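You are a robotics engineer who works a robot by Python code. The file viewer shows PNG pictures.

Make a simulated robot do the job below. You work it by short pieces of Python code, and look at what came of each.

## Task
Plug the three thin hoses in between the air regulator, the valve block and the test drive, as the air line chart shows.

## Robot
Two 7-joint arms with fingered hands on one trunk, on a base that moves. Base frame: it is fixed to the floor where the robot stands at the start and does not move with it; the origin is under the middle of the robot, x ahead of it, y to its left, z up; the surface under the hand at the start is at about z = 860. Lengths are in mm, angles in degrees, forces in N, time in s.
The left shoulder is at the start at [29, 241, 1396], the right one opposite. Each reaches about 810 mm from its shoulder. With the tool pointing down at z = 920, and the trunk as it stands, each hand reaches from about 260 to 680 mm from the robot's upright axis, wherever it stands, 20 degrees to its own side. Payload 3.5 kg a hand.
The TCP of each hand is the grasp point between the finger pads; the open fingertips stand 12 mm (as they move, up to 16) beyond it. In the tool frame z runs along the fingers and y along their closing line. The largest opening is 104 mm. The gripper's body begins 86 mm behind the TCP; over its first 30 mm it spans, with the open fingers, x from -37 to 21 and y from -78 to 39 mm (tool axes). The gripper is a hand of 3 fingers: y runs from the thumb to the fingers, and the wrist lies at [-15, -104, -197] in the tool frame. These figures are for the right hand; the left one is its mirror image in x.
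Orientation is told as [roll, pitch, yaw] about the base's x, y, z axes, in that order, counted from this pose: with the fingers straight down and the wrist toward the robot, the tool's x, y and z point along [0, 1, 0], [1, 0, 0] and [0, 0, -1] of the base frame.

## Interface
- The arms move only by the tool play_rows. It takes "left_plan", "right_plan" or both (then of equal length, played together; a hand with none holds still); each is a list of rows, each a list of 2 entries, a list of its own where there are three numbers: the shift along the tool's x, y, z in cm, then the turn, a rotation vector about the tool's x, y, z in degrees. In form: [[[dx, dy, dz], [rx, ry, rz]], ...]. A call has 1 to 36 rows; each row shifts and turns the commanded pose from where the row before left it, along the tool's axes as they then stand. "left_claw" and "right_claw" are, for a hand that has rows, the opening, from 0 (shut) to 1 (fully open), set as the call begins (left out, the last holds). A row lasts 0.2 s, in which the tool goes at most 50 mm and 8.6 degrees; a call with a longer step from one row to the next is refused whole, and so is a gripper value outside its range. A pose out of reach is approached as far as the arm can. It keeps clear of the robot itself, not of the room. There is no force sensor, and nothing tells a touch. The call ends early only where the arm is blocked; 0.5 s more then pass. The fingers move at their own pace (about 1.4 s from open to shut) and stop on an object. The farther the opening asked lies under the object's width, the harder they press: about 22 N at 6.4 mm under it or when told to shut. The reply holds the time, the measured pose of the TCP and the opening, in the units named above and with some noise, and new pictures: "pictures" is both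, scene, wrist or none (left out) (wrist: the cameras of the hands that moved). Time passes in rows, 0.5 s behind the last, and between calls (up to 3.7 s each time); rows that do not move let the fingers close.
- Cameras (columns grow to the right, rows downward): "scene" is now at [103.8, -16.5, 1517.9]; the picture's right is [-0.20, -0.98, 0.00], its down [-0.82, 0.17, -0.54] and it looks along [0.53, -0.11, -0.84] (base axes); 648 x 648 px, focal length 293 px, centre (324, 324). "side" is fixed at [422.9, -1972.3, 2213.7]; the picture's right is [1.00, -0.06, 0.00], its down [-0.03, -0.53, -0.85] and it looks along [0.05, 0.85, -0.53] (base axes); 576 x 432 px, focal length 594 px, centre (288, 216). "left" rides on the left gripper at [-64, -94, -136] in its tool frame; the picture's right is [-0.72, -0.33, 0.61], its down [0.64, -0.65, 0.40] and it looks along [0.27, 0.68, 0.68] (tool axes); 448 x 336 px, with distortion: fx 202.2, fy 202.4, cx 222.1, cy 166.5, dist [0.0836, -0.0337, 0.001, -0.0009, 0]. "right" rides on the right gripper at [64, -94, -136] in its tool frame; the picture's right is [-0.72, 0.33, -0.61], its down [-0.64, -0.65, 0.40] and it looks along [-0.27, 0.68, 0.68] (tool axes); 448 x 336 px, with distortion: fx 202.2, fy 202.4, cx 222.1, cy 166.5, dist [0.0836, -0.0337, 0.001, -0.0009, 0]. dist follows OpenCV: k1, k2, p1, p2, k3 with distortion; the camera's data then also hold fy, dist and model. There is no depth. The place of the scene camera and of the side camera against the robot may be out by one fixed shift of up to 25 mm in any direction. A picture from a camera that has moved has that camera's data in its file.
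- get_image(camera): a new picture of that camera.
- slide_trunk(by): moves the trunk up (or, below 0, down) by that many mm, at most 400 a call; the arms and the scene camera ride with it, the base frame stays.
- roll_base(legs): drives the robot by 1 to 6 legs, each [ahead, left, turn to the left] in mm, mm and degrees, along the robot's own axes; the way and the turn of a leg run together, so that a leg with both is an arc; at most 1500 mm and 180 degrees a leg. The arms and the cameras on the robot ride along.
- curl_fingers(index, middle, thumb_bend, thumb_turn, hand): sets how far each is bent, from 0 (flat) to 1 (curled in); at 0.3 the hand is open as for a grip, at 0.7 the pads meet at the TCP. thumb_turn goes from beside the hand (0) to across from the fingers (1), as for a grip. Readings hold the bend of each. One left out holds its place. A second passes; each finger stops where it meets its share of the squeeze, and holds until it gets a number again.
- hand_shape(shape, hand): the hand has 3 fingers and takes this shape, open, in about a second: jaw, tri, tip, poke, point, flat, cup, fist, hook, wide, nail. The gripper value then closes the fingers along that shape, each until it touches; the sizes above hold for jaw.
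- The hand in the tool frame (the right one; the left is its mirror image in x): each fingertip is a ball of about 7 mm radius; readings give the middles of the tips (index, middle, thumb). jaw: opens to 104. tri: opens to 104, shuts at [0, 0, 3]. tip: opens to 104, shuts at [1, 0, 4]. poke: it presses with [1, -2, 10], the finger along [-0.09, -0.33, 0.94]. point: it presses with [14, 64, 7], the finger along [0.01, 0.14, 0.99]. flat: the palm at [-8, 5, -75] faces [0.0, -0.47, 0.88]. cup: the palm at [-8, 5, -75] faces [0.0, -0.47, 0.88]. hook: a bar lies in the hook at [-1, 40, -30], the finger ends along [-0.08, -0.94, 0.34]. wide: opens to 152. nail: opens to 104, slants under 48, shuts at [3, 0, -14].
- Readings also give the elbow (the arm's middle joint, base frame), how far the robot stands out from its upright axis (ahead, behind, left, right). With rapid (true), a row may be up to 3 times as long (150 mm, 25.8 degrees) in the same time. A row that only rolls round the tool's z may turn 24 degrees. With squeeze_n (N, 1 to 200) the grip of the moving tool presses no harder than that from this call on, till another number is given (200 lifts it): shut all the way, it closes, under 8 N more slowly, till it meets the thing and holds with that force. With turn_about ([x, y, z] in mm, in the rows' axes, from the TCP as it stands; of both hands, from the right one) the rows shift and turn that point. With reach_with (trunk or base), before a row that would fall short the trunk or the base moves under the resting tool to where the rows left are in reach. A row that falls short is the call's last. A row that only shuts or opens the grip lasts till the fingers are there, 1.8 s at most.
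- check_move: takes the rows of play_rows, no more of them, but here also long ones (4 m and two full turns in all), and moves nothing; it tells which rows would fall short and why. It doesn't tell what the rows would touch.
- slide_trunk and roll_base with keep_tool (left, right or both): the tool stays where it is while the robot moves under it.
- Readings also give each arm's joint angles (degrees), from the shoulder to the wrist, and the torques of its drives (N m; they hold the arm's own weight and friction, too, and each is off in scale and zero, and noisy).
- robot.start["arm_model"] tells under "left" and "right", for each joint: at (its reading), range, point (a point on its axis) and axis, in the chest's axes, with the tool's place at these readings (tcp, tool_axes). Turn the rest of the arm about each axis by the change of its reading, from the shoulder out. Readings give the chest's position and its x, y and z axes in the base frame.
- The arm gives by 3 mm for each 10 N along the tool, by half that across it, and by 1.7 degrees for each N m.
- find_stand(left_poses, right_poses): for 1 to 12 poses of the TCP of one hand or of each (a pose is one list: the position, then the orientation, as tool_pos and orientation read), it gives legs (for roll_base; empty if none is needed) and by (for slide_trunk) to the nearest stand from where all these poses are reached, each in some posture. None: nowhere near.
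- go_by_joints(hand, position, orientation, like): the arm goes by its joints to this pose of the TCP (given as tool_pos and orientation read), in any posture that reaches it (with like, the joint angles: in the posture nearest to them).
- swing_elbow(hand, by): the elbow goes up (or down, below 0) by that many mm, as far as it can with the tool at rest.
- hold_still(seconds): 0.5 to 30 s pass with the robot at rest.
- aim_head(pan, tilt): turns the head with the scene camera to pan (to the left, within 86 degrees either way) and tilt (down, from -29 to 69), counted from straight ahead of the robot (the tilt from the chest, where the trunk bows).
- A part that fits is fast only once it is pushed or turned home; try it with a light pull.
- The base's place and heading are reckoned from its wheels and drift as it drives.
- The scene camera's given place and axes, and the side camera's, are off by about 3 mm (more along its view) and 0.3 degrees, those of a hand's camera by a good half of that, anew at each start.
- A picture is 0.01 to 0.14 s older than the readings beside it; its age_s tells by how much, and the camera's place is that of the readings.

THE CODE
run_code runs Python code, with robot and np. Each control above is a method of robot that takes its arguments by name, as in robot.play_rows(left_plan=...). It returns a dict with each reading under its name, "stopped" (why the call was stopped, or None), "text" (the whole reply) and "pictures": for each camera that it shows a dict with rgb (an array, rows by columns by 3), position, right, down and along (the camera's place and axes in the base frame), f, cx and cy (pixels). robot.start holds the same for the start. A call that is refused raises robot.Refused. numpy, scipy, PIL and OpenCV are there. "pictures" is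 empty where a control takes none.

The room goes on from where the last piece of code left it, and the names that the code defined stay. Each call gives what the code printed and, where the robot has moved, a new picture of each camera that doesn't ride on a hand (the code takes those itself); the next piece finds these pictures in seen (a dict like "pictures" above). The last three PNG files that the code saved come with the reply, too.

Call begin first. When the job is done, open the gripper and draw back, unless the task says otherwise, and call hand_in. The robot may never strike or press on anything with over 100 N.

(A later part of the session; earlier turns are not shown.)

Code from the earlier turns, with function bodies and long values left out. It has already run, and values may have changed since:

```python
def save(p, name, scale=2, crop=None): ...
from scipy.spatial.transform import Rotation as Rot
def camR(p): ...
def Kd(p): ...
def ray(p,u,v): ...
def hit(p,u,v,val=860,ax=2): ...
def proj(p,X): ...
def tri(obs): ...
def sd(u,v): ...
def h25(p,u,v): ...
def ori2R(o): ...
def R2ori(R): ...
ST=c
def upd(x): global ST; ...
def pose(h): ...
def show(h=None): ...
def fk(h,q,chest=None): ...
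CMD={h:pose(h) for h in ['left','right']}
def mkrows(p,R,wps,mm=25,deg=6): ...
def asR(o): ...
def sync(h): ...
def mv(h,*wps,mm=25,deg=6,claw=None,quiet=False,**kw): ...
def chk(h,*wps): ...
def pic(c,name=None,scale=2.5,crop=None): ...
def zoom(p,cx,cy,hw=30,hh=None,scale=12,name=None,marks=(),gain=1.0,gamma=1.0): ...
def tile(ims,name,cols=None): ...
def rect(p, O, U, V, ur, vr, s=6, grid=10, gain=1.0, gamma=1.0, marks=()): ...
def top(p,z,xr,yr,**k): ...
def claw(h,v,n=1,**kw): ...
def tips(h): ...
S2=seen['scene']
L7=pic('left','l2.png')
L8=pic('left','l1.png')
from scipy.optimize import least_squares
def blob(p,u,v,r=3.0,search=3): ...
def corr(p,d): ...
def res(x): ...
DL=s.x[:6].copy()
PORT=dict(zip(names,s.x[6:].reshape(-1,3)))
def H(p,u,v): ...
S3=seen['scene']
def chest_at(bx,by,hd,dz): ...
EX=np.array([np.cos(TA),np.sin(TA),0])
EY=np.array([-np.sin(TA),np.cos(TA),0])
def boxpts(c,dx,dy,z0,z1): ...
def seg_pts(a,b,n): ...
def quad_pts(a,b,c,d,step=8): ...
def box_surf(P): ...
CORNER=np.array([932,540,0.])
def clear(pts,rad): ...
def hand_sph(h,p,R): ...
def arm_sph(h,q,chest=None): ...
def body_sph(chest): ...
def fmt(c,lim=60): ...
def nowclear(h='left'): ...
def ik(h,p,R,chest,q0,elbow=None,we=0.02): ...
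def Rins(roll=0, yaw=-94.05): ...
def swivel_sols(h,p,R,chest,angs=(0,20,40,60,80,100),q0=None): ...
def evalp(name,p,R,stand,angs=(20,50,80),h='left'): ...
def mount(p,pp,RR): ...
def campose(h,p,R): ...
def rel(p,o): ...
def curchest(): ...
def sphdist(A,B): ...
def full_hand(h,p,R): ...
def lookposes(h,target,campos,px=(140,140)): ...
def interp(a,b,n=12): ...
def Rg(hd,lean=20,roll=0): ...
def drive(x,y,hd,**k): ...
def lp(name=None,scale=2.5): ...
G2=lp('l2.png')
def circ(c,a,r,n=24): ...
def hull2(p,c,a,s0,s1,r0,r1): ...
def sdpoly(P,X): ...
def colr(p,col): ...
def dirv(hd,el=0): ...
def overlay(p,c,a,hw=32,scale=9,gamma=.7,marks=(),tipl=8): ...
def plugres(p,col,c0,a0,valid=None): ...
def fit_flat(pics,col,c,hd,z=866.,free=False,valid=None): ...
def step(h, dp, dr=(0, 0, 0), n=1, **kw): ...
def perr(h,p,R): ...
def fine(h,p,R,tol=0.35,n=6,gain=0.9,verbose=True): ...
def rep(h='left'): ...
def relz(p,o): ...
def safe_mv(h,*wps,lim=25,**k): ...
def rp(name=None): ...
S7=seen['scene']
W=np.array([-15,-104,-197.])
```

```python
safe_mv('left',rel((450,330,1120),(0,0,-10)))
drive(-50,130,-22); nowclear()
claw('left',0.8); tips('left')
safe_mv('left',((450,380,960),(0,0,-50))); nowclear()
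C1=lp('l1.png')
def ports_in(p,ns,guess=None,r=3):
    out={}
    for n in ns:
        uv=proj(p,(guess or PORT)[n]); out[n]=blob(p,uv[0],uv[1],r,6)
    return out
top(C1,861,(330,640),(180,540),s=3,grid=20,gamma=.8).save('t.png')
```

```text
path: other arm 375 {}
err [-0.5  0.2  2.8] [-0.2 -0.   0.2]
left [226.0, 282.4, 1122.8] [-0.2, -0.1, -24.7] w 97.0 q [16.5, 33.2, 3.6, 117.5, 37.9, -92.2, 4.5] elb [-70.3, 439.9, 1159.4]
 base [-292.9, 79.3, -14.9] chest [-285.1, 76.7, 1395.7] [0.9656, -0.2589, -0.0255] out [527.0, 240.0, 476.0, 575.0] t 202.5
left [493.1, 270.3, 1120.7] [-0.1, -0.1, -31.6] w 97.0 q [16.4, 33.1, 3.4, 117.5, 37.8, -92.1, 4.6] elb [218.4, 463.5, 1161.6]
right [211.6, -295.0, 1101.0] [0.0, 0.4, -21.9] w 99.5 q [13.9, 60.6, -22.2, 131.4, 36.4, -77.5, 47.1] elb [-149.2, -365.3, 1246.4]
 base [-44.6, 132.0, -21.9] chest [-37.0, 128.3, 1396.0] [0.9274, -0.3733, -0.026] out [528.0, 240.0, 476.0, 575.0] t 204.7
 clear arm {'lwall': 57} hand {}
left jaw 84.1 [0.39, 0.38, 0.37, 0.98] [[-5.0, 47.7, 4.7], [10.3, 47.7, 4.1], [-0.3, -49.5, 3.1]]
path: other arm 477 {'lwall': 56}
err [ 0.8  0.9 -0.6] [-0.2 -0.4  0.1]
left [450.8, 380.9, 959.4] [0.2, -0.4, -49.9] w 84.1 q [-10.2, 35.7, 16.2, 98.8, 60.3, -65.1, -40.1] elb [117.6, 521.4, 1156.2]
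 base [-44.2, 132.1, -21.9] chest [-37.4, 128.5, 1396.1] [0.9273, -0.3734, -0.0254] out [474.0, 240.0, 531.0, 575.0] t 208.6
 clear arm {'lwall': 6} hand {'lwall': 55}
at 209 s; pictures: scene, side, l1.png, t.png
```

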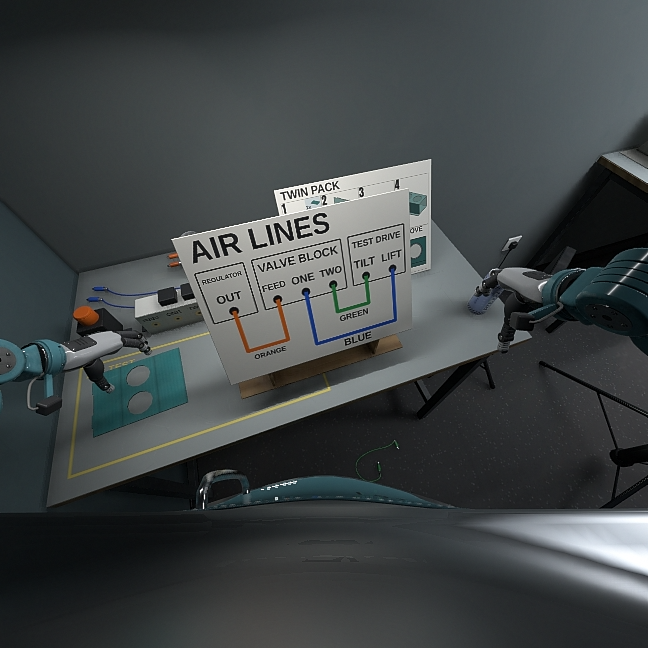

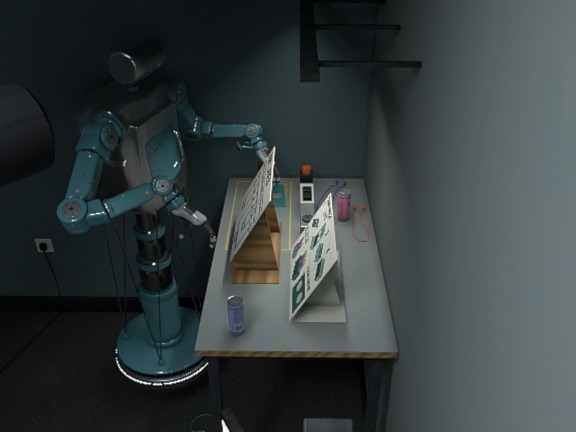

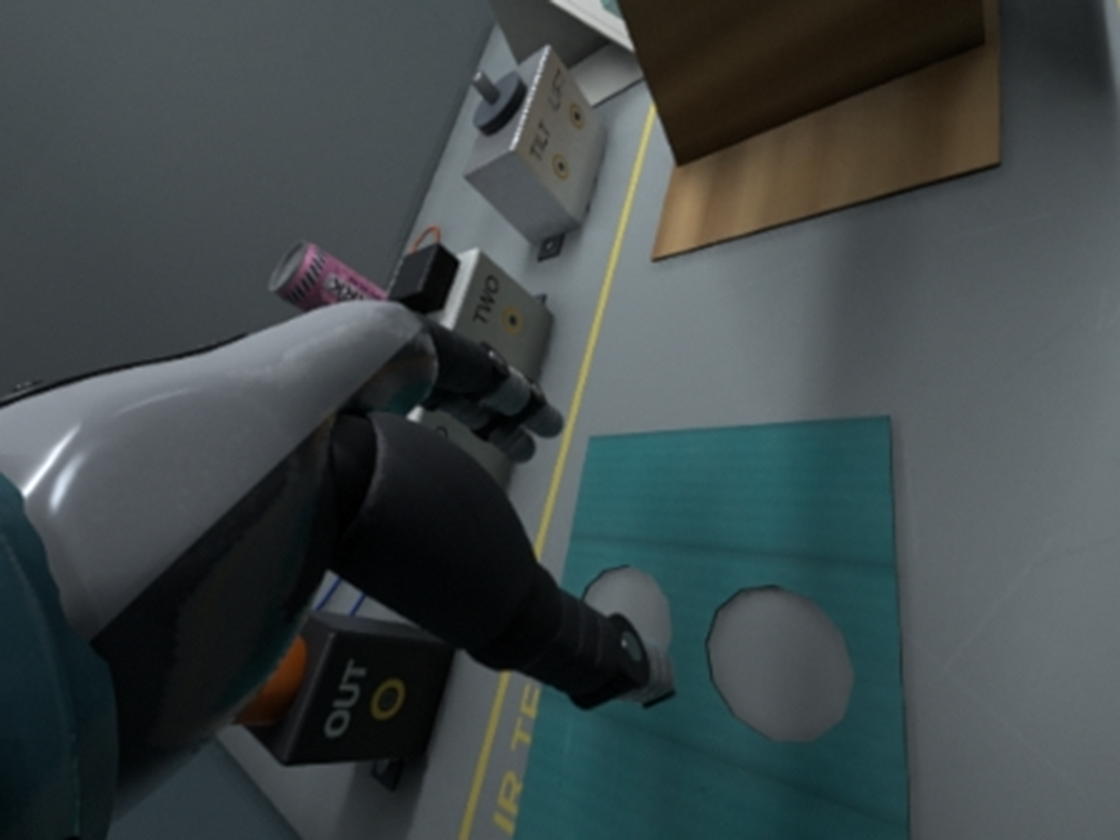

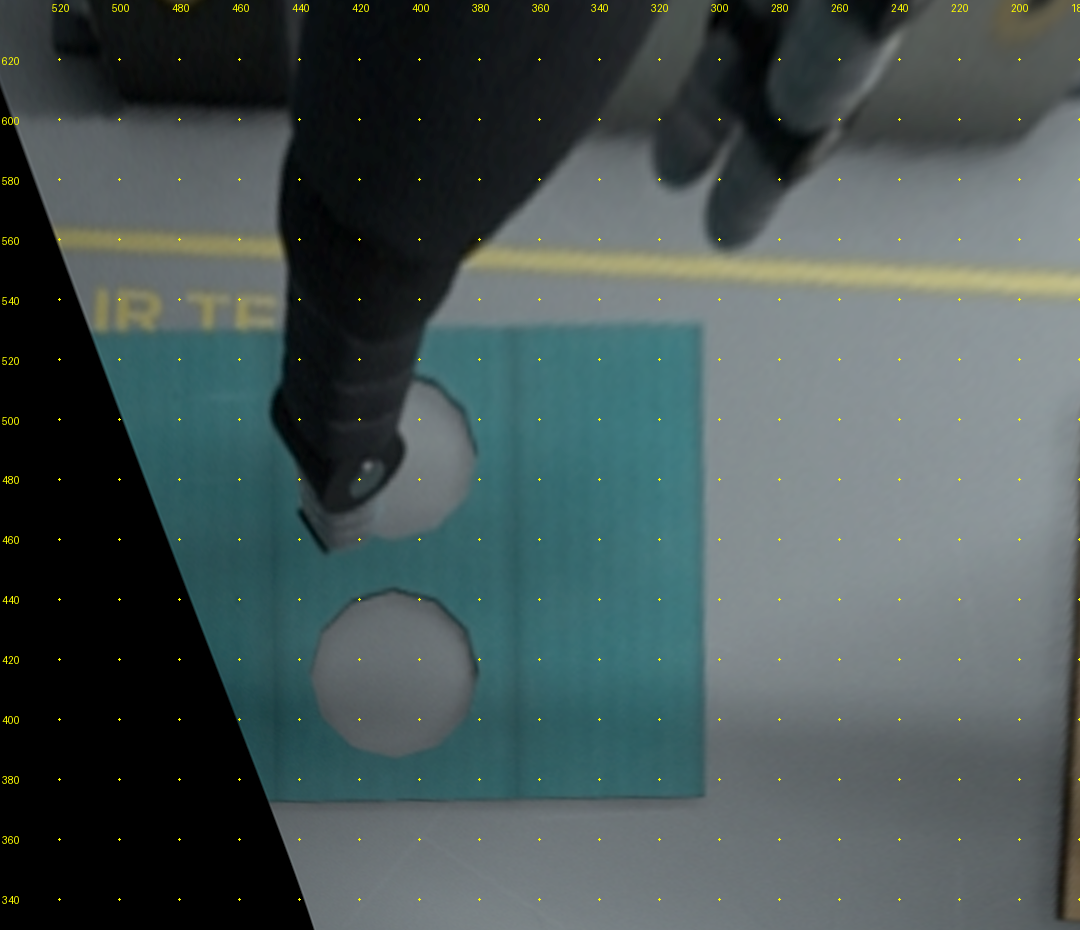

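```python
PORT0={k:v.copy() for k,v in PORT.items()}; DR=np.zeros(3); PIV=np.array([600,250,0.])
def w2b(X,D=None):
    D=DR if D is None else D
    return Rot.from_euler('z',D[2],degrees=True).apply(np.array(X,float)-PIV)+PIV+[D[0],D[1],0]
def b2w(X): return Rot.from_euler('z',-DR[2],degrees=True).apply(np.array(X,float)-PIV-[DR[0],DR[1],0])+PIV
clear0=clear
def clear(pts,rad): return clear0(b2w(pts),rad)
def register(obs):
    global DR,PORT,EX,EY
    f=lambda D:np.concatenate([proj(p,w2b(X,D))-uv for p,X,uv in obs])
    s=least_squares(f,DR); DR=s.x; PORT={k:w2b(v) for k,v in PORT0.items()}
    EX=dirv(-4.05+DR[2]);EY=dirv(85.95+DR[2])
    with np.printoptions(precision=2): print('drift',DR,'res',s.fun)
register([(C1,PORT0['LIFT'],blob(C1,577/2.5,117/2.5)),(C1,PORT0['TILT'],blob(C1,561/2.5,166/2.5)),(C1,PORT0['TWO'],blob(C1,513/2.5,320/2.5)),(C1,PORT0['OUT'],np.array([388/2.5-.3,699/2.5-.3]))])
nowclear()
upd(robot.swing_elbow(hand='left',by=-40)); sync('left'); show('left'); nowclear()
def armclear(h='left'): return clear(*arm_sph(h,ST[h+'_joint angles']))
def gmv(p,R,seg=60,segdeg=15,wall=35,olim=5,**k):
    # left hand, in short pieces, the elbow kept off the wall
    a=CMD['left']; b=(np.array(p,float),asR(R))
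    n=int(np.ceil(max(np.linalg.norm(b[0]-a[0])/seg,np.degrees(Rot.from_matrix(a[1].T@b[1]).magnitude())/segdeg,1)))
    mc={}
    for q in interp(a,b,2*n+2):
        for kk,v in clear(*hand_sph('left',*q)).items(): mc[kk]=min(mc.get(kk,1e9),v)
    assert min(mc.values())>olim, fmt(mc)
    for q in interp(a,b,n+1)[1:]:
        c=armclear(); el=np.array(ST['left_elbow'])
        ew=-(b2w(el)-CORNER)@dirv(85.95)-70
        if ew<wall:
            keep=CMD['left']; upd(robot.swing_elbow(hand='left',by=-20)); sync('left'); print(' elbow lowered',round(ew),'->',ST['left_elbow'])
        x=mv('left',q,quiet=True,**k)
        c=armclear()
        if x['stopped'] or np.linalg.norm(pose('left')[0]-q[0])>8 or min(c.values())<5: print('HALT',fmt(c)); show('left'); raise RuntimeError('halt')
    print('at',ST['left_tool_pos'],ST['left_orientation'],'q',ST['left_joint angles'],'elb',ST['left_elbow'],'arm',fmt(armclear(),50),'hand path',fmt(mc,40))
CC=w2b((461,394.5,861)); print(CC)
gmv((CC[0]-5,CC[1]-10,900),(0,0,-60))
```

```text
drift [-6.99 15.96  0.85] res [-0.03  0.04  0.09  0.38  0.32  0.35  0.1  -0.3 ]
 clear arm {'lwall': 2} hand {'lwall': 60}
left [450.9, 380.4, 959.7] [0.1, -0.4, -49.9] w 84.1 q [-2.9, 20.1, 28.7, 98.9, 49.2, -80.0, -50.9] elb [115.2, 451.1, 1119.1]
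 base [-44.2, 132.1, -21.9] chest [-37.3, 127.9, 1395.8] [0.9273, -0.3733, -0.0257] out [474.0, 240.0, 534.0, 575.0] t 209.6
 clear arm {} hand {'lwall': 60}
[451.9 408.4 861. ]
at [444.6, 398.7, 901.4] [-0.1, 0.2, -60.1] q [-1.3, 22.8, 26.8, 82.7, 55.8, -76.6, -69.5] elb [130.3, 457.8, 1120.6] arm {'lwall': 41} hand path {'lwall': 34}
at 211 s; pictures: scene, side
```

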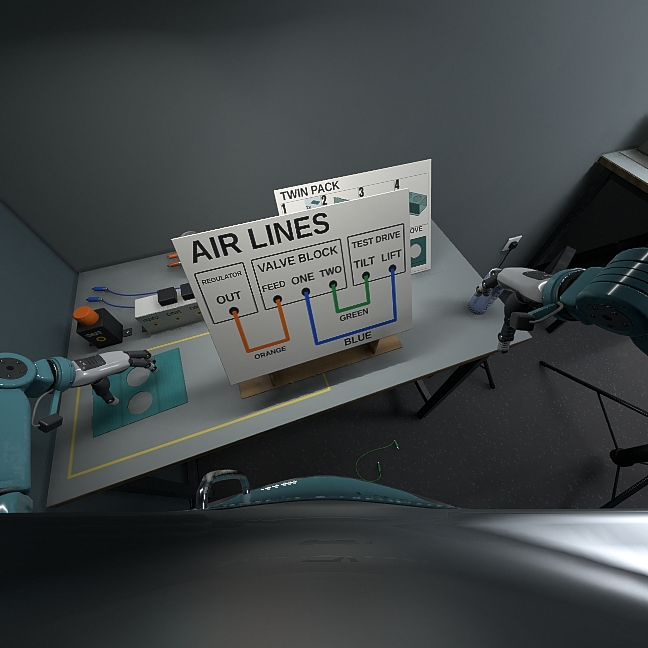

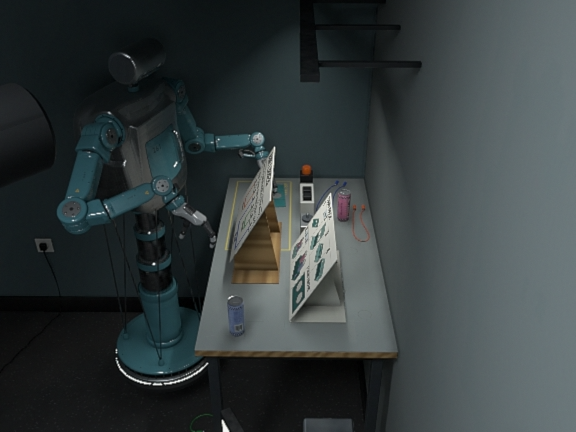

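```python
Rc_=ori2R((0,0,-60))@Rot.from_euler('x',-0.8,degrees=True).as_matrix()
mv('left',((446,404,879),Rc_),mm=10,quiet=True); rep()
for i in range(5):
    step('left',[0,0,-1.3]); rep()
C2=lp()
```

```text
p [444.2, 404.8, 878.0] cmd-p [ 1.8 -0.8  1. ] o [-0.4, -0.6, -60.2] tq [4.49, 6.83, 1.85, 4.85, 0.77, 0.21, -0.02] tips [-5.0, 47.7, 4.7] [-0.3, -49.5, 3.1] w 84.1
  p [445.1, 404.9, 877.2] cmd-p [ 0.9 -0.9  0.5] o [-0.1, -0.6, -60.0] tq [5.01, 7.4, 1.27, 4.81, 0.61, 0.16, -0.01] tips [-5.0, 47.7, 4.7] [-0.3, -49.5, 3.1] w 84.1
  p [444.1, 406.5, 877.0] cmd-p [ 1.9 -2.5 -0.6] o [-0.3, -0.6, -60.2] tq [4.3, 7.42, 1.77, 4.77, 0.76, 0.18, -0.02] tips [-5.0, 47.7, 4.7] [-0.3, -49.5, 3.1] w 84.1
  p [444.0, 404.7, 875.1] cmd-p [ 2.  -0.7  0. ] o [-0.3, -0.6, -60.2] tq [5.07, 6.53, 1.49, 4.7, 0.68, 0.18, -0.03] tips [-5.0, 47.7, 4.7] [-0.3, -49.5, 3.1] w 84.1
  p [443.0, 405.4, 874.0] cmd-p [ 3.  -1.4 -0.2] o [-0.3, -0.7, -60.2] tq [4.68, 6.42, 1.33, 4.44, 0.63, 0.21, -0.03] tips [-5.0, 47.7, 4.7] [-0.3, -49.5, 3.1] w 84.2
  p [443.1, 405.4, 873.9] cmd-p [ 2.9 -1.4 -1.4] o [-0.3, -0.7, -60.2] tq [4.57, 6.41, 1.37, 4.02, 0.53, 0.23, -0.03] tips [-5.0, 47.7, 4.7] [-0.3, -49.5, 3.1] w 84.2
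at 215 s; pictures: scene, side
```

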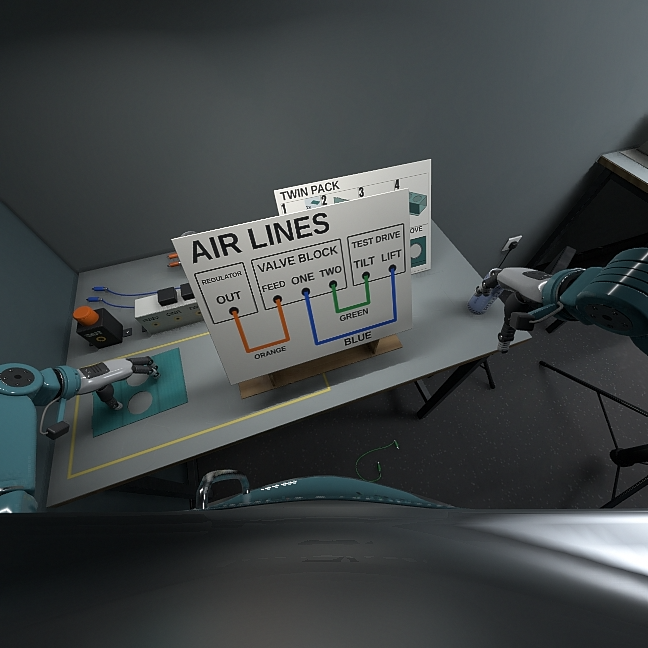

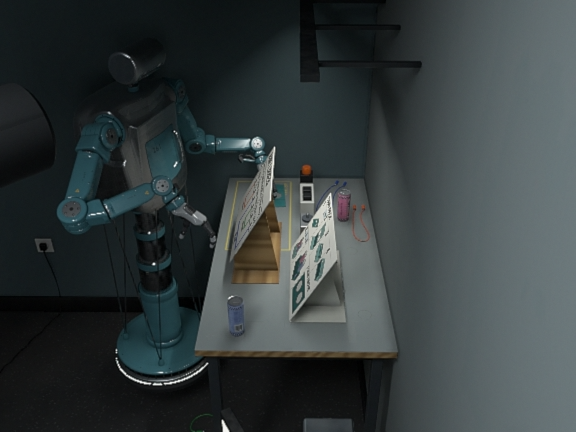

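```python
step('left',[0,0,-1.2]); rep()
for i in range(3): step('left',[-4,-1,0],n=2); rep()
C3=lp()
tile([top(p,861,(330,580),(260,500),s=3,grid=20,gamma=.8) for p in (C2,C3)],'t.png')
```

```text
p [443.1, 405.4, 873.5] cmd-p [ 2.9 -1.4 -2.2] o [-0.1, -0.8, -60.3] tq [3.61, 6.0, 1.36, 3.89, 0.38, 0.25, -0.03] tips [-5.0, 47.7, 4.7] [-0.3, -50.2, 1.9] w 80.1
  p [441.7, 405.3, 873.6] cmd-p [ 0.3 -2.3 -2.3] o [0.1, -0.9, -60.0] tq [2.46, 5.26, 0.84, 3.69, 0.38, -0.32, 0.03] tips [-5.0, 47.7, 4.7] [-0.4, -49.4, 3.3] w 84.3
  p [437.9, 404.3, 873.3] cmd-p [ 0.1 -2.3 -2. ] o [-0.1, -0.8, -60.1] tq [3.17, 6.54, 1.02, 3.14, 0.22, -0.2, -0.03] tips [-5.0, 47.7, 4.7] [-0.3, -50.0, 3.7] w 83.3
  p [431.9, 402.7, 873.7] cmd-p [ 2.1 -1.7 -2.4] o [0.1, -0.9, -60.1] tq [2.66, 5.72, 1.21, 3.59, 0.27, -0.13, -0.01] tips [-5.0, 47.7, 4.7] [-1.1, -49.6, 2.3] w 79.5
at 218 s; pictures: scene, side, t.png
```

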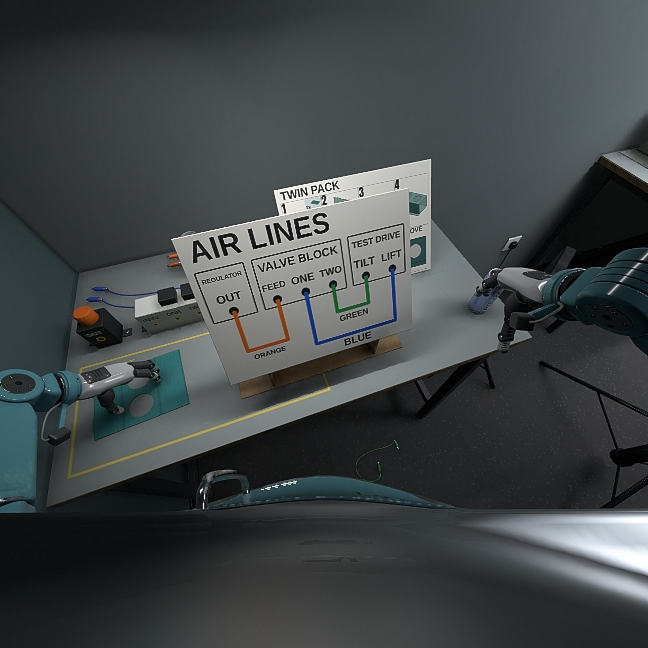

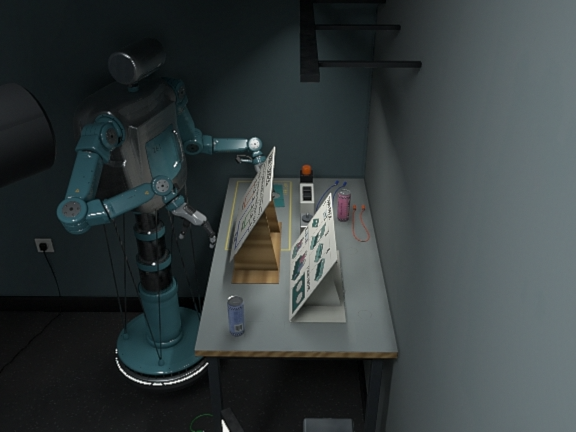

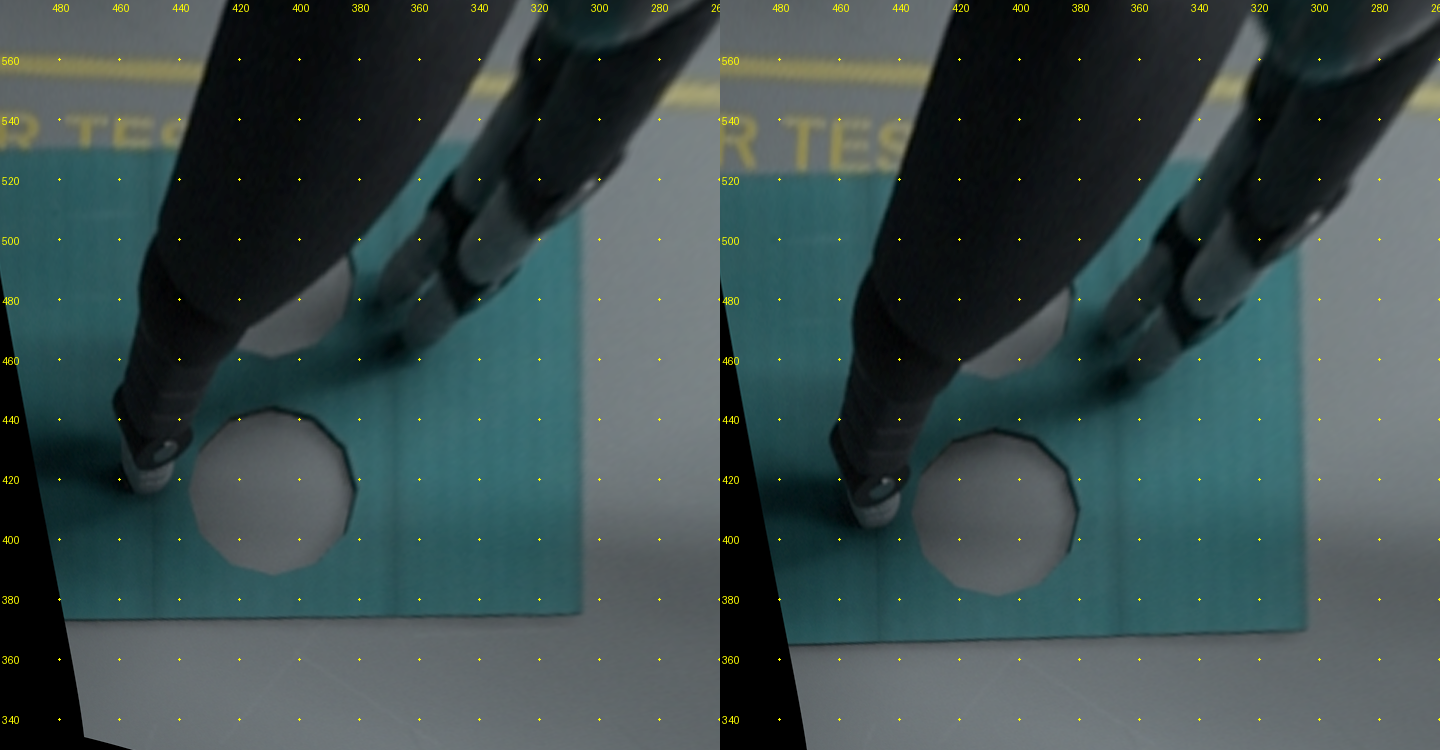

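```python
def Rpress(yaw): return ori2R((0,0,yaw))@Rot.from_euler('x',0.7,degrees=True).as_matrix()
zc=CMD['left'][0][2]; print(zc)
mv('left',((432,401,zc-0.3),Rpress(-60)),quiet=True); rep()
for k,yaw in enumerate((-45,-30,-15)):
    mv('left',((432-4*(k+1),401-3*(k+1),zc-0.3),Rpress(yaw)),mm=4,deg=3,quiet=True); rep()
nowclear()
C4=lp(); top(C4,861,(280,580),(240,560),s=3,grid=20,gamma=.8).save('t.png')
```

```text
871.3000000000002
  p [430.9, 402.8, 874.5] cmd-p [ 1.1 -1.8 -3.5] o [0.2, 0.5, -59.9] tq [1.41, 4.98, 0.57, 3.3, -0.04, -0.46, 0.03] tips [-5.0, 47.7, 4.7] [-0.6, -47.7, 2.8] w 81.0
  p [426.8, 398.5, 875.2] cmd-p [ 1.2 -0.5 -4.2] o [-0.1, 0.2, -45.5] tq [0.84, 4.87, 1.24, 2.84, -0.65, 0.08, 0.0] tips [-5.0, 47.7, 4.7] [-0.6, -47.7, 2.8] w 81.6
  p [423.1, 394.4, 875.8] cmd-p [ 0.9  0.6 -4.8] o [0.1, 0.2, -30.5] tq [0.07, 5.1, 1.57, 2.45, -0.77, 0.01, 0.0] tips [-5.0, 47.7, 4.7] [-0.6, -47.7, 2.8] w 81.6
  p [419.1, 393.3, 874.7] cmd-p [ 0.9 -1.3 -3.7] o [0.2, 0.2, -15.2] tq [1.11, 3.63, 1.11, 3.7, -0.07, 0.01, 0.0] tips [-5.7, 48.1, 3.9] [-0.6, -47.7, 2.8] w 80.5
 clear arm {} hand {'table': 33}
at 223 s; pictures: scene, side, t.png
```

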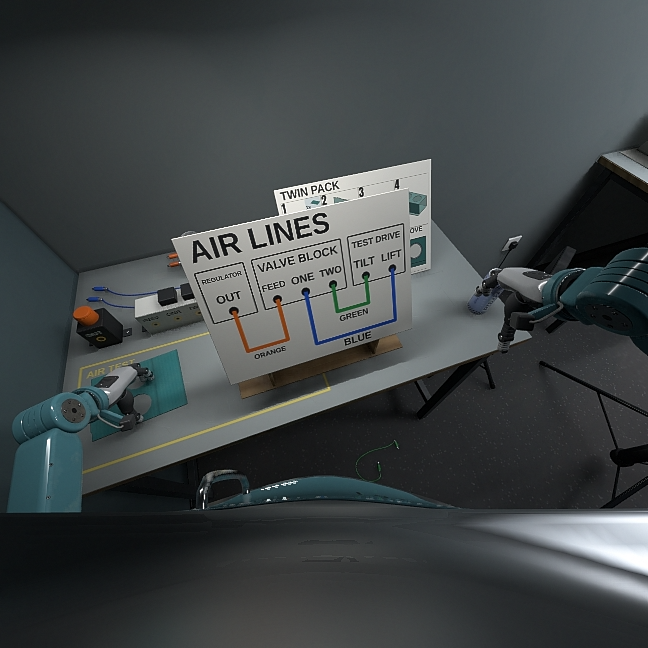

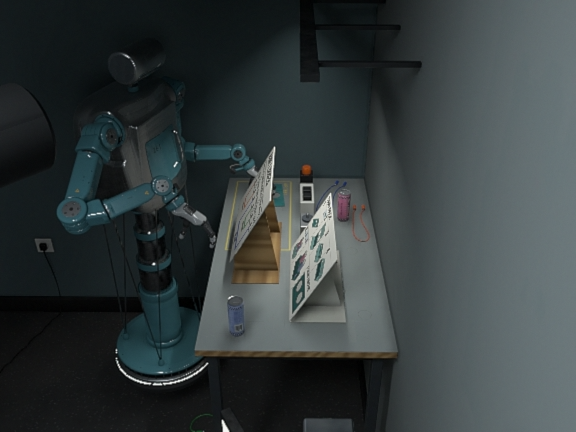

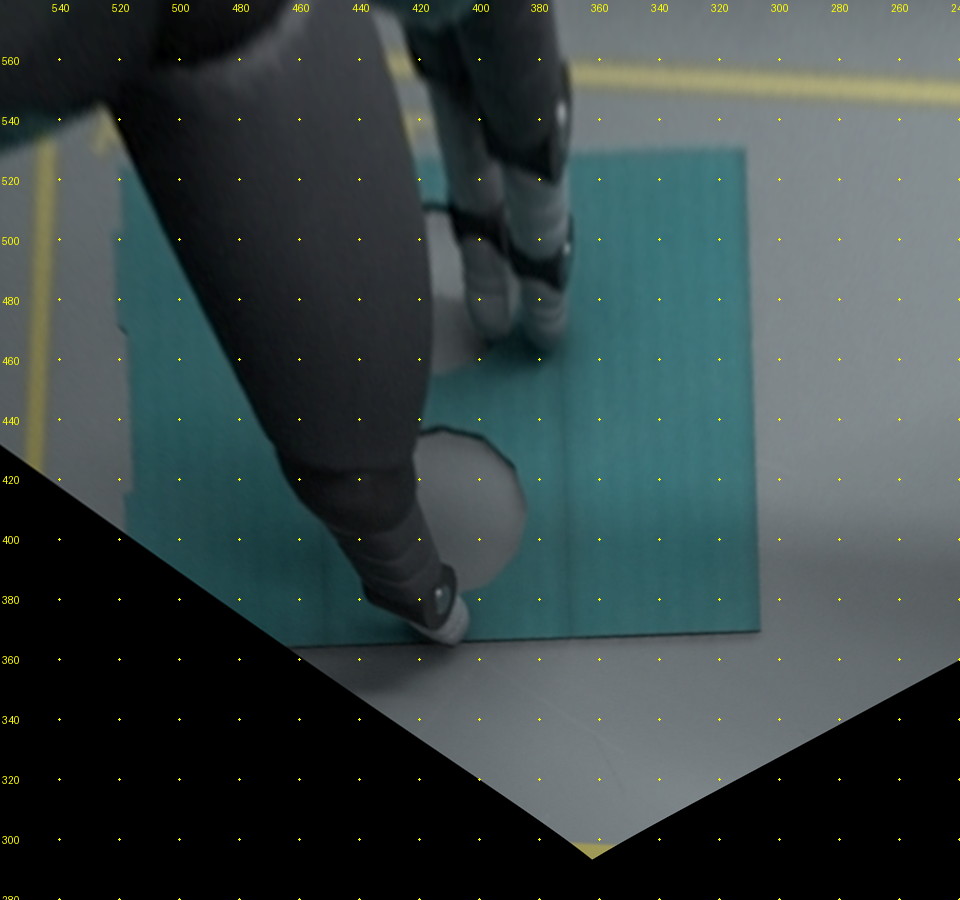

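```python
step('left',[0,0,25],n=3); sync('left')
claw('left',0.88); tips('left')
def card_fit(p,z=861.5):
    # centre and heading (of the line through the two holes) from the teal mask
    xr,yr=(200,620),(200,590); s=2
    im=np.array(rect(p,(0,0,z),(1,0,0),(0,1,0),xr,yr,s=s,grid=1e6)).astype(float)
    return im
gmv((440,412,900),Rpress(2))
C5=lp(); top(C5,861,(330,560),(280,540),s=4,grid=20,gamma=.8).save('t.png')
```

```text
left jaw 89.2 [0.35, 0.35, 0.36, 0.98] [[-6.7, 53.1, 4.2], [11.4, 52.0, 4.4], [0.0, -52.6, 2.8]]
at [440.6, 411.3, 900.1] [-0.2, 1.0, 1.9] q [-12.1, 12.4, 22.8, 102.8, 13.2, -58.6, 5.9] elb [60.1, 428.8, 1104.4] arm {} hand path {}
at 226 s; pictures: scene, side, t.png
```

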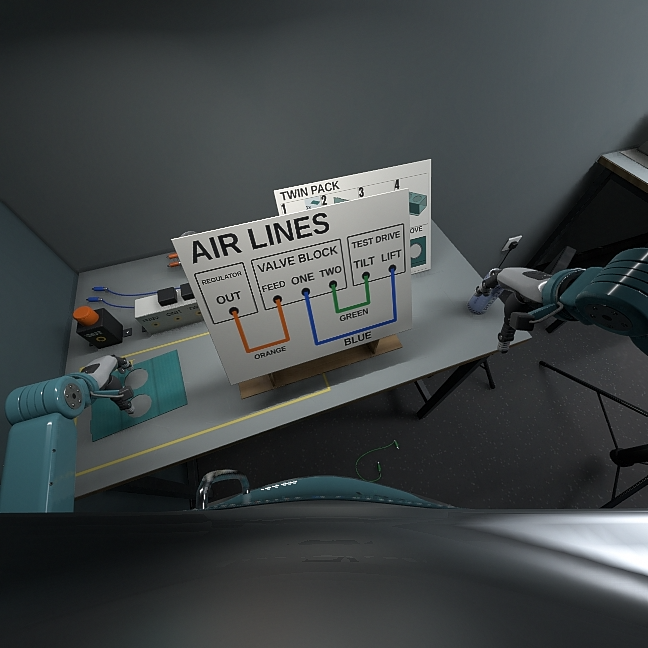

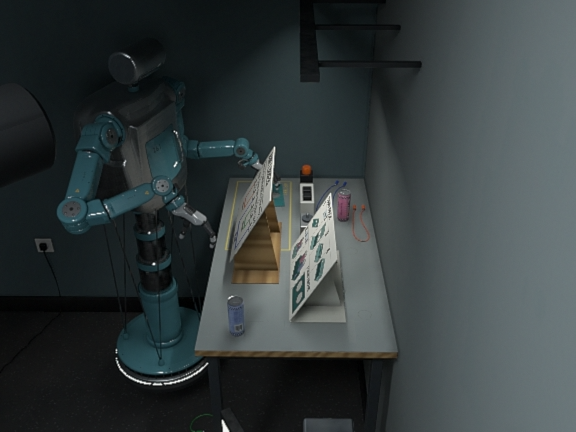

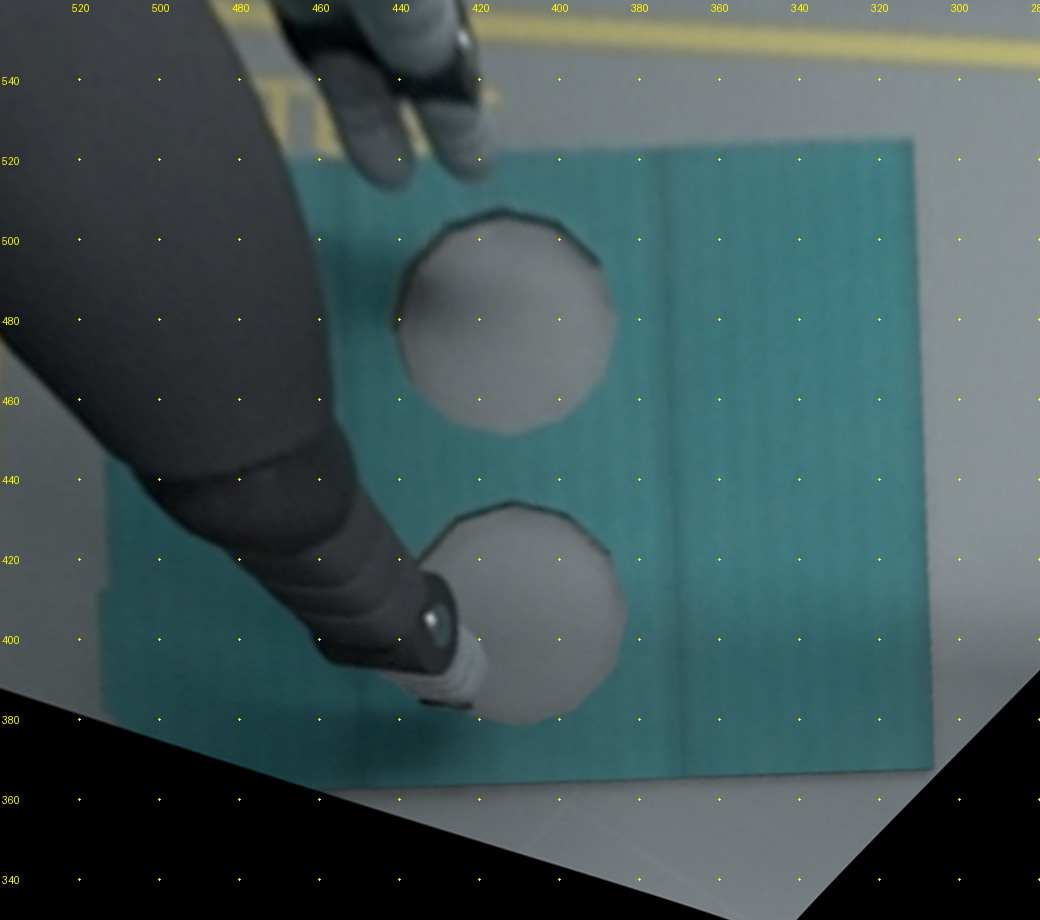

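```python
mv('left',((443,411.3,878),Rpress(2)),mm=8,quiet=True); rep()
for i in range(5):
    step('left',[0,0,-1.4]); rep()
zc=CMD['left'][0][2]
for k,yaw in enumerate((12,22,32)):
    mv('left',((443-3*(k+1),411.3-2*(k+1),zc),Rpress(yaw)),mm=4,deg=2.5,quiet=True); rep()
C6=lp(); top(C6,861,(280,580),(240,560),s=3,grid=20,gamma=.8).save('t.png')
```

```text
p [442.8, 409.3, 878.3] cmd-p [ 0.2  2.  -0.3] o [-0.2, 1.0, 1.8] tq [2.74, 4.01, 1.03, 5.64, 0.13, 0.71, 0.01] tips [-6.7, 53.1, 4.2] [0.0, -52.6, 2.8] w 89.3
  p [444.3, 410.0, 875.7] cmd-p [-1.3  1.3  0.9] o [-0.2, 1.0, 1.8] tq [3.43, 4.04, 1.05, 5.49, 0.11, 0.68, -0.01] tips [-6.7, 53.1, 4.2] [0.0, -52.6, 2.8] w 89.3
  p [442.8, 409.5, 875.6] cmd-p [ 0.2  1.8 -0.4] o [-0.2, 1.0, 1.8] tq [3.59, 4.11, 1.01, 5.34, 0.09, 0.71, -0.01] tips [-6.7, 53.1, 4.2] [0.0, -52.6, 2.8] w 89.3
  p [444.8, 409.4, 874.6] cmd-p [-1.8  1.9 -0.8] o [-0.2, 1.0, 1.8] tq [3.7, 4.11, 1.0, 5.3, 0.1, 0.71, -0.01] tips [-6.7, 53.1, 4.2] [0.0, -52.6, 2.8] w 89.3
  p [444.2, 408.6, 872.4] cmd-p [-1.2  2.7  0. ] o [-0.2, 1.0, 1.8] tq [3.49, 3.99, 0.97, 5.11, 0.1, 0.62, -0.03] tips [-6.7, 53.1, 4.2] [0.0, -52.6, 2.8] w 89.3
  p [444.5, 408.6, 872.0] cmd-p [-1.5  2.7 -1. ] o [-0.1, 0.8, 1.8] tq [2.63, 3.34, 0.62, 4.14, 0.11, 0.33, -0.01] tips [-6.7, 53.1, 4.2] [0.0, -52.6, 2.8] w 88.6
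  p [439.1, 405.7, 873.1] cmd-p [ 0.9  3.6 -2.1] o [0.2, 0.7, 12.0] tq [1.75, 3.06, 0.94, 4.3, -0.12, -0.04, 0.0] tips [-6.7, 53.1, 4.2] [0.0, -52.6, 2.8] w 90.0
  p [438.1, 404.8, 874.2] cmd-p [-1.1  2.5 -3.2] o [0.1, 0.5, 22.0] tq [2.55, 3.97, 1.0, 4.61, -0.02, 0.04, -0.04] tips [-6.7, 53.1, 4.2] [-0.6, -53.1, 3.4] w 89.0
  p [433.2, 403.0, 872.1] cmd-p [ 0.8  2.3 -1.1] o [0.2, 0.6, 32.1] tq [2.59, 3.0, 0.73, 3.92, -0.24, -0.04, 0.05] tips [-6.7, 53.1, 4.2] [-0.1, -52.9, 3.3] w 95.0
at 234 s; pictures: scene, side, t.png
```

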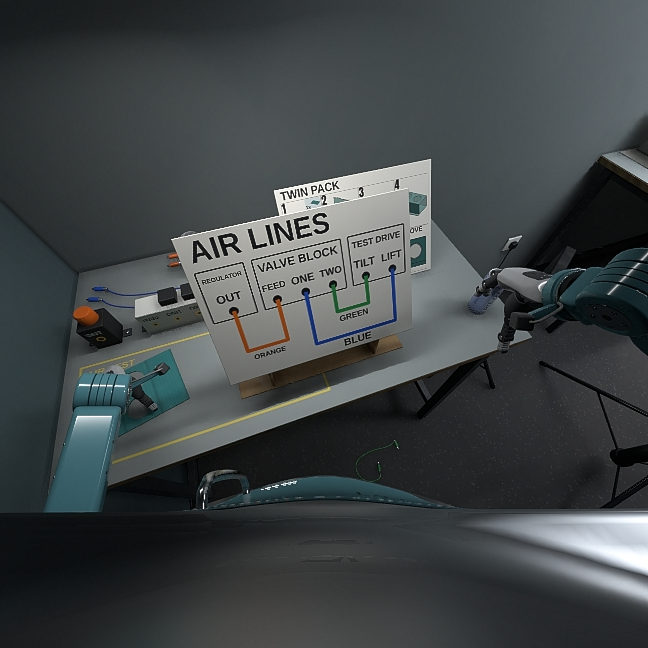

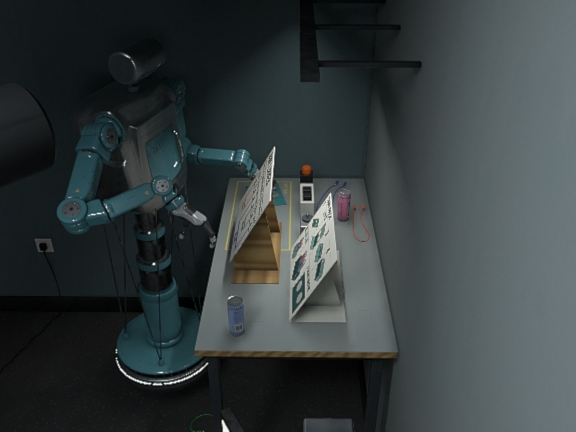

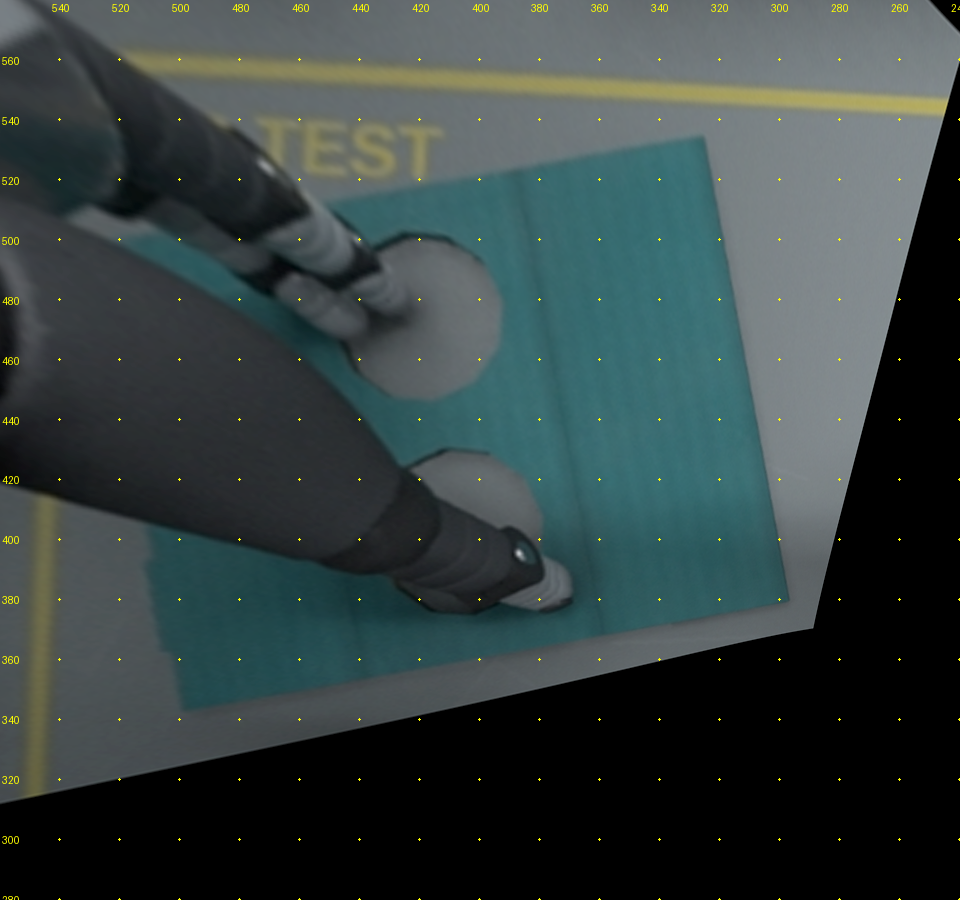

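```python
step('left',[0,0,35],n=3); sync('left')
upd(robot.hand_shape(shape='nail',hand='left')); claw('left',0.3); tips('left')
Rn=ori2R((0,0,10.4))
gmv((439.5,413,885),Rn)
C7=lp(); top(C7,861,(330,560),(280,540),s=4,grid=20,gamma=.8).save('t.png')
```

```text
left nail 32.4 [0.71, 0.93, 0.49, 1.0] [[-1.9, 21.1, -14.3], [8.2, -4.0, -46.7], [-1.6, -23.5, -14.9]]
at [440.0, 413.0, 886.4] [-0.1, -0.3, 10.4] q [-15.9, 23.5, 9.8, 100.6, 5.1, -54.1, 35.0] elb [66.2, 479.1, 1124.7] arm {'lwall': 46} hand path {}
at 240 s; pictures: scene, side, t.png
```

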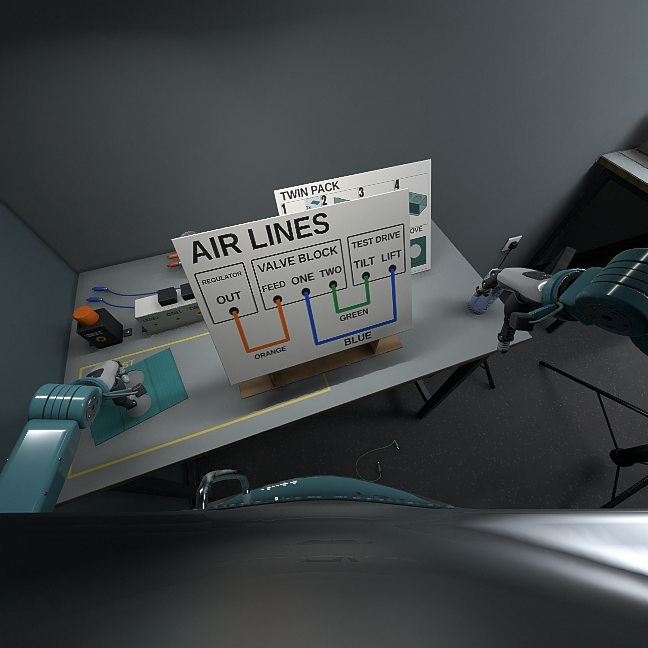

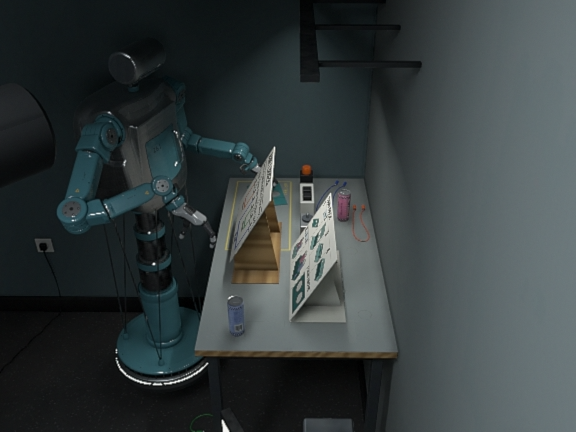

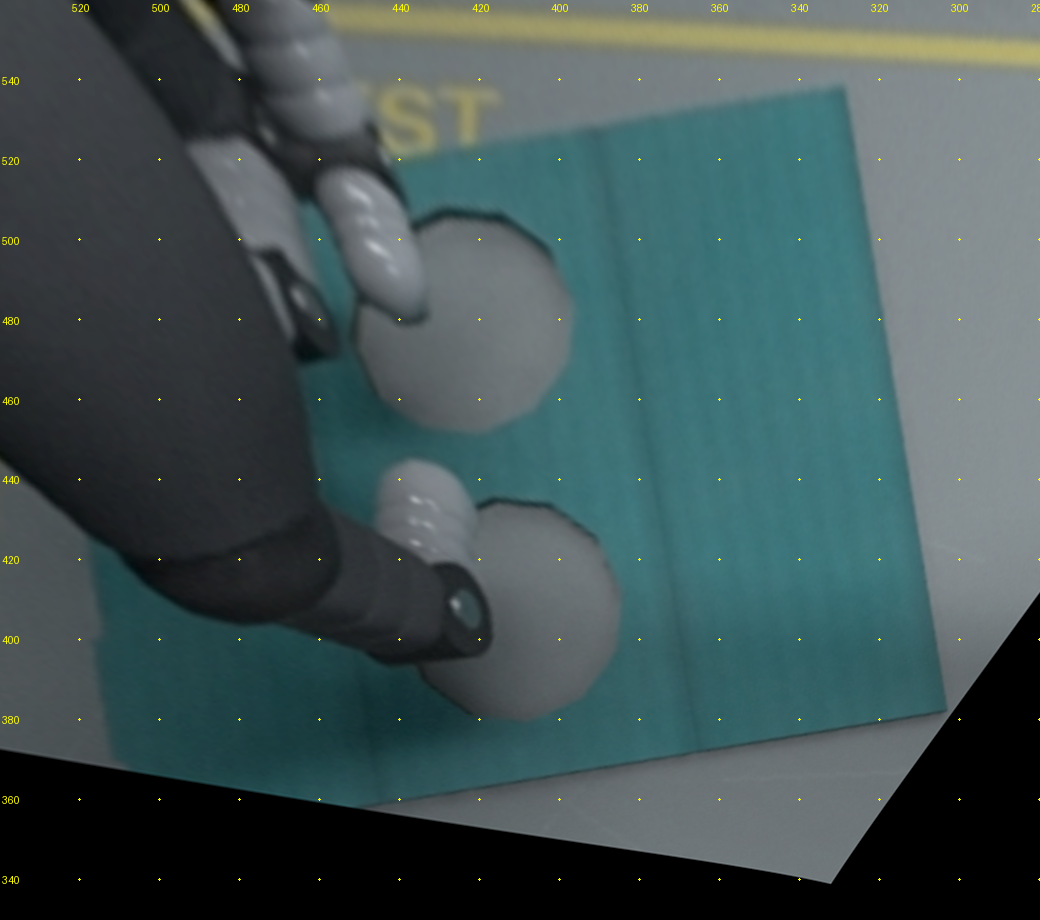

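```python
Rn=ori2R((0,0,9.5)); pn=np.array([443.5,418,860])-Rn@np.array([-1.8,-1.2,0])
mv('left',(pn+[0,0,1],Rn),mm=8,quiet=True); rep()
def touchdown(h='left',dz=1.0,nmax=14,thr=1.3):
    z0=None
    for i in range(nmax):
        step(h,[0,0,-dz]); e=perr(h,*CMD[h])[0]; print('   z',ST[h+'_tool_pos'][2],'e',e,'tq',ST[h+'_joint torques'][:6])
        if e[2]<-thr: break
touchdown()
C8=lp('l1.png')
```

```text
p [443.9, 420.8, 860.6] cmd-p [ 0.5 -0.8  0.4] o [-0.2, -0.2, 9.5] tq [3.21, 6.1, 2.13, 4.93, -0.06, 0.63, 0.01] tips [-1.6, 22.6, -12.9] [-1.6, -23.5, -14.9] w 30.9
   z 859.5 e [-0.  -1.3  0.5] tq [3.36, 5.14, 2.07, 4.77, -0.14, 0.65]
   z 859.5 e [-0.  -1.2 -0.5] tq [2.91, 5.18, 2.28, 5.06, -0.08, 0.52]
   z 857.2 e [-0.2 -0.9  0.8] tq [3.28, 5.17, 2.2, 4.88, -0.11, 0.61]
   z 855.9 e [-0.8 -0.   1.1] tq [3.19, 5.19, 2.06, 4.93, -0.18, 0.58]
   z 855.3 e [-1.3 -1.5  0.7] tq [3.42, 6.09, 2.16, 4.78, -0.01, 0.63]
   z 855.4 e [-0.2 -0.8 -0.4] tq [3.42, 5.12, 2.04, 4.8, -0.19, 0.63]
   z 853.8 e [0.7 0.3 0.2] tq [3.0, 4.94, 1.83, 4.47, -0.09, 0.54]
   z 853.5 e [ 0.5  0.3 -0.5] tq [2.77, 4.66, 1.73, 4.19, -0.01, 0.44]
   z 853.0 e [-1.8  0.1 -1. ] tq [2.28, 4.6, 1.3, 3.52, -0.06, 0.23]
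   z 852.8 e [-1.8  0.1 -1.8] tq [2.31, 5.61, 1.63, 3.08, -0.1, 0.31]
at 246 s; pictures: scene, side, l1.png
```

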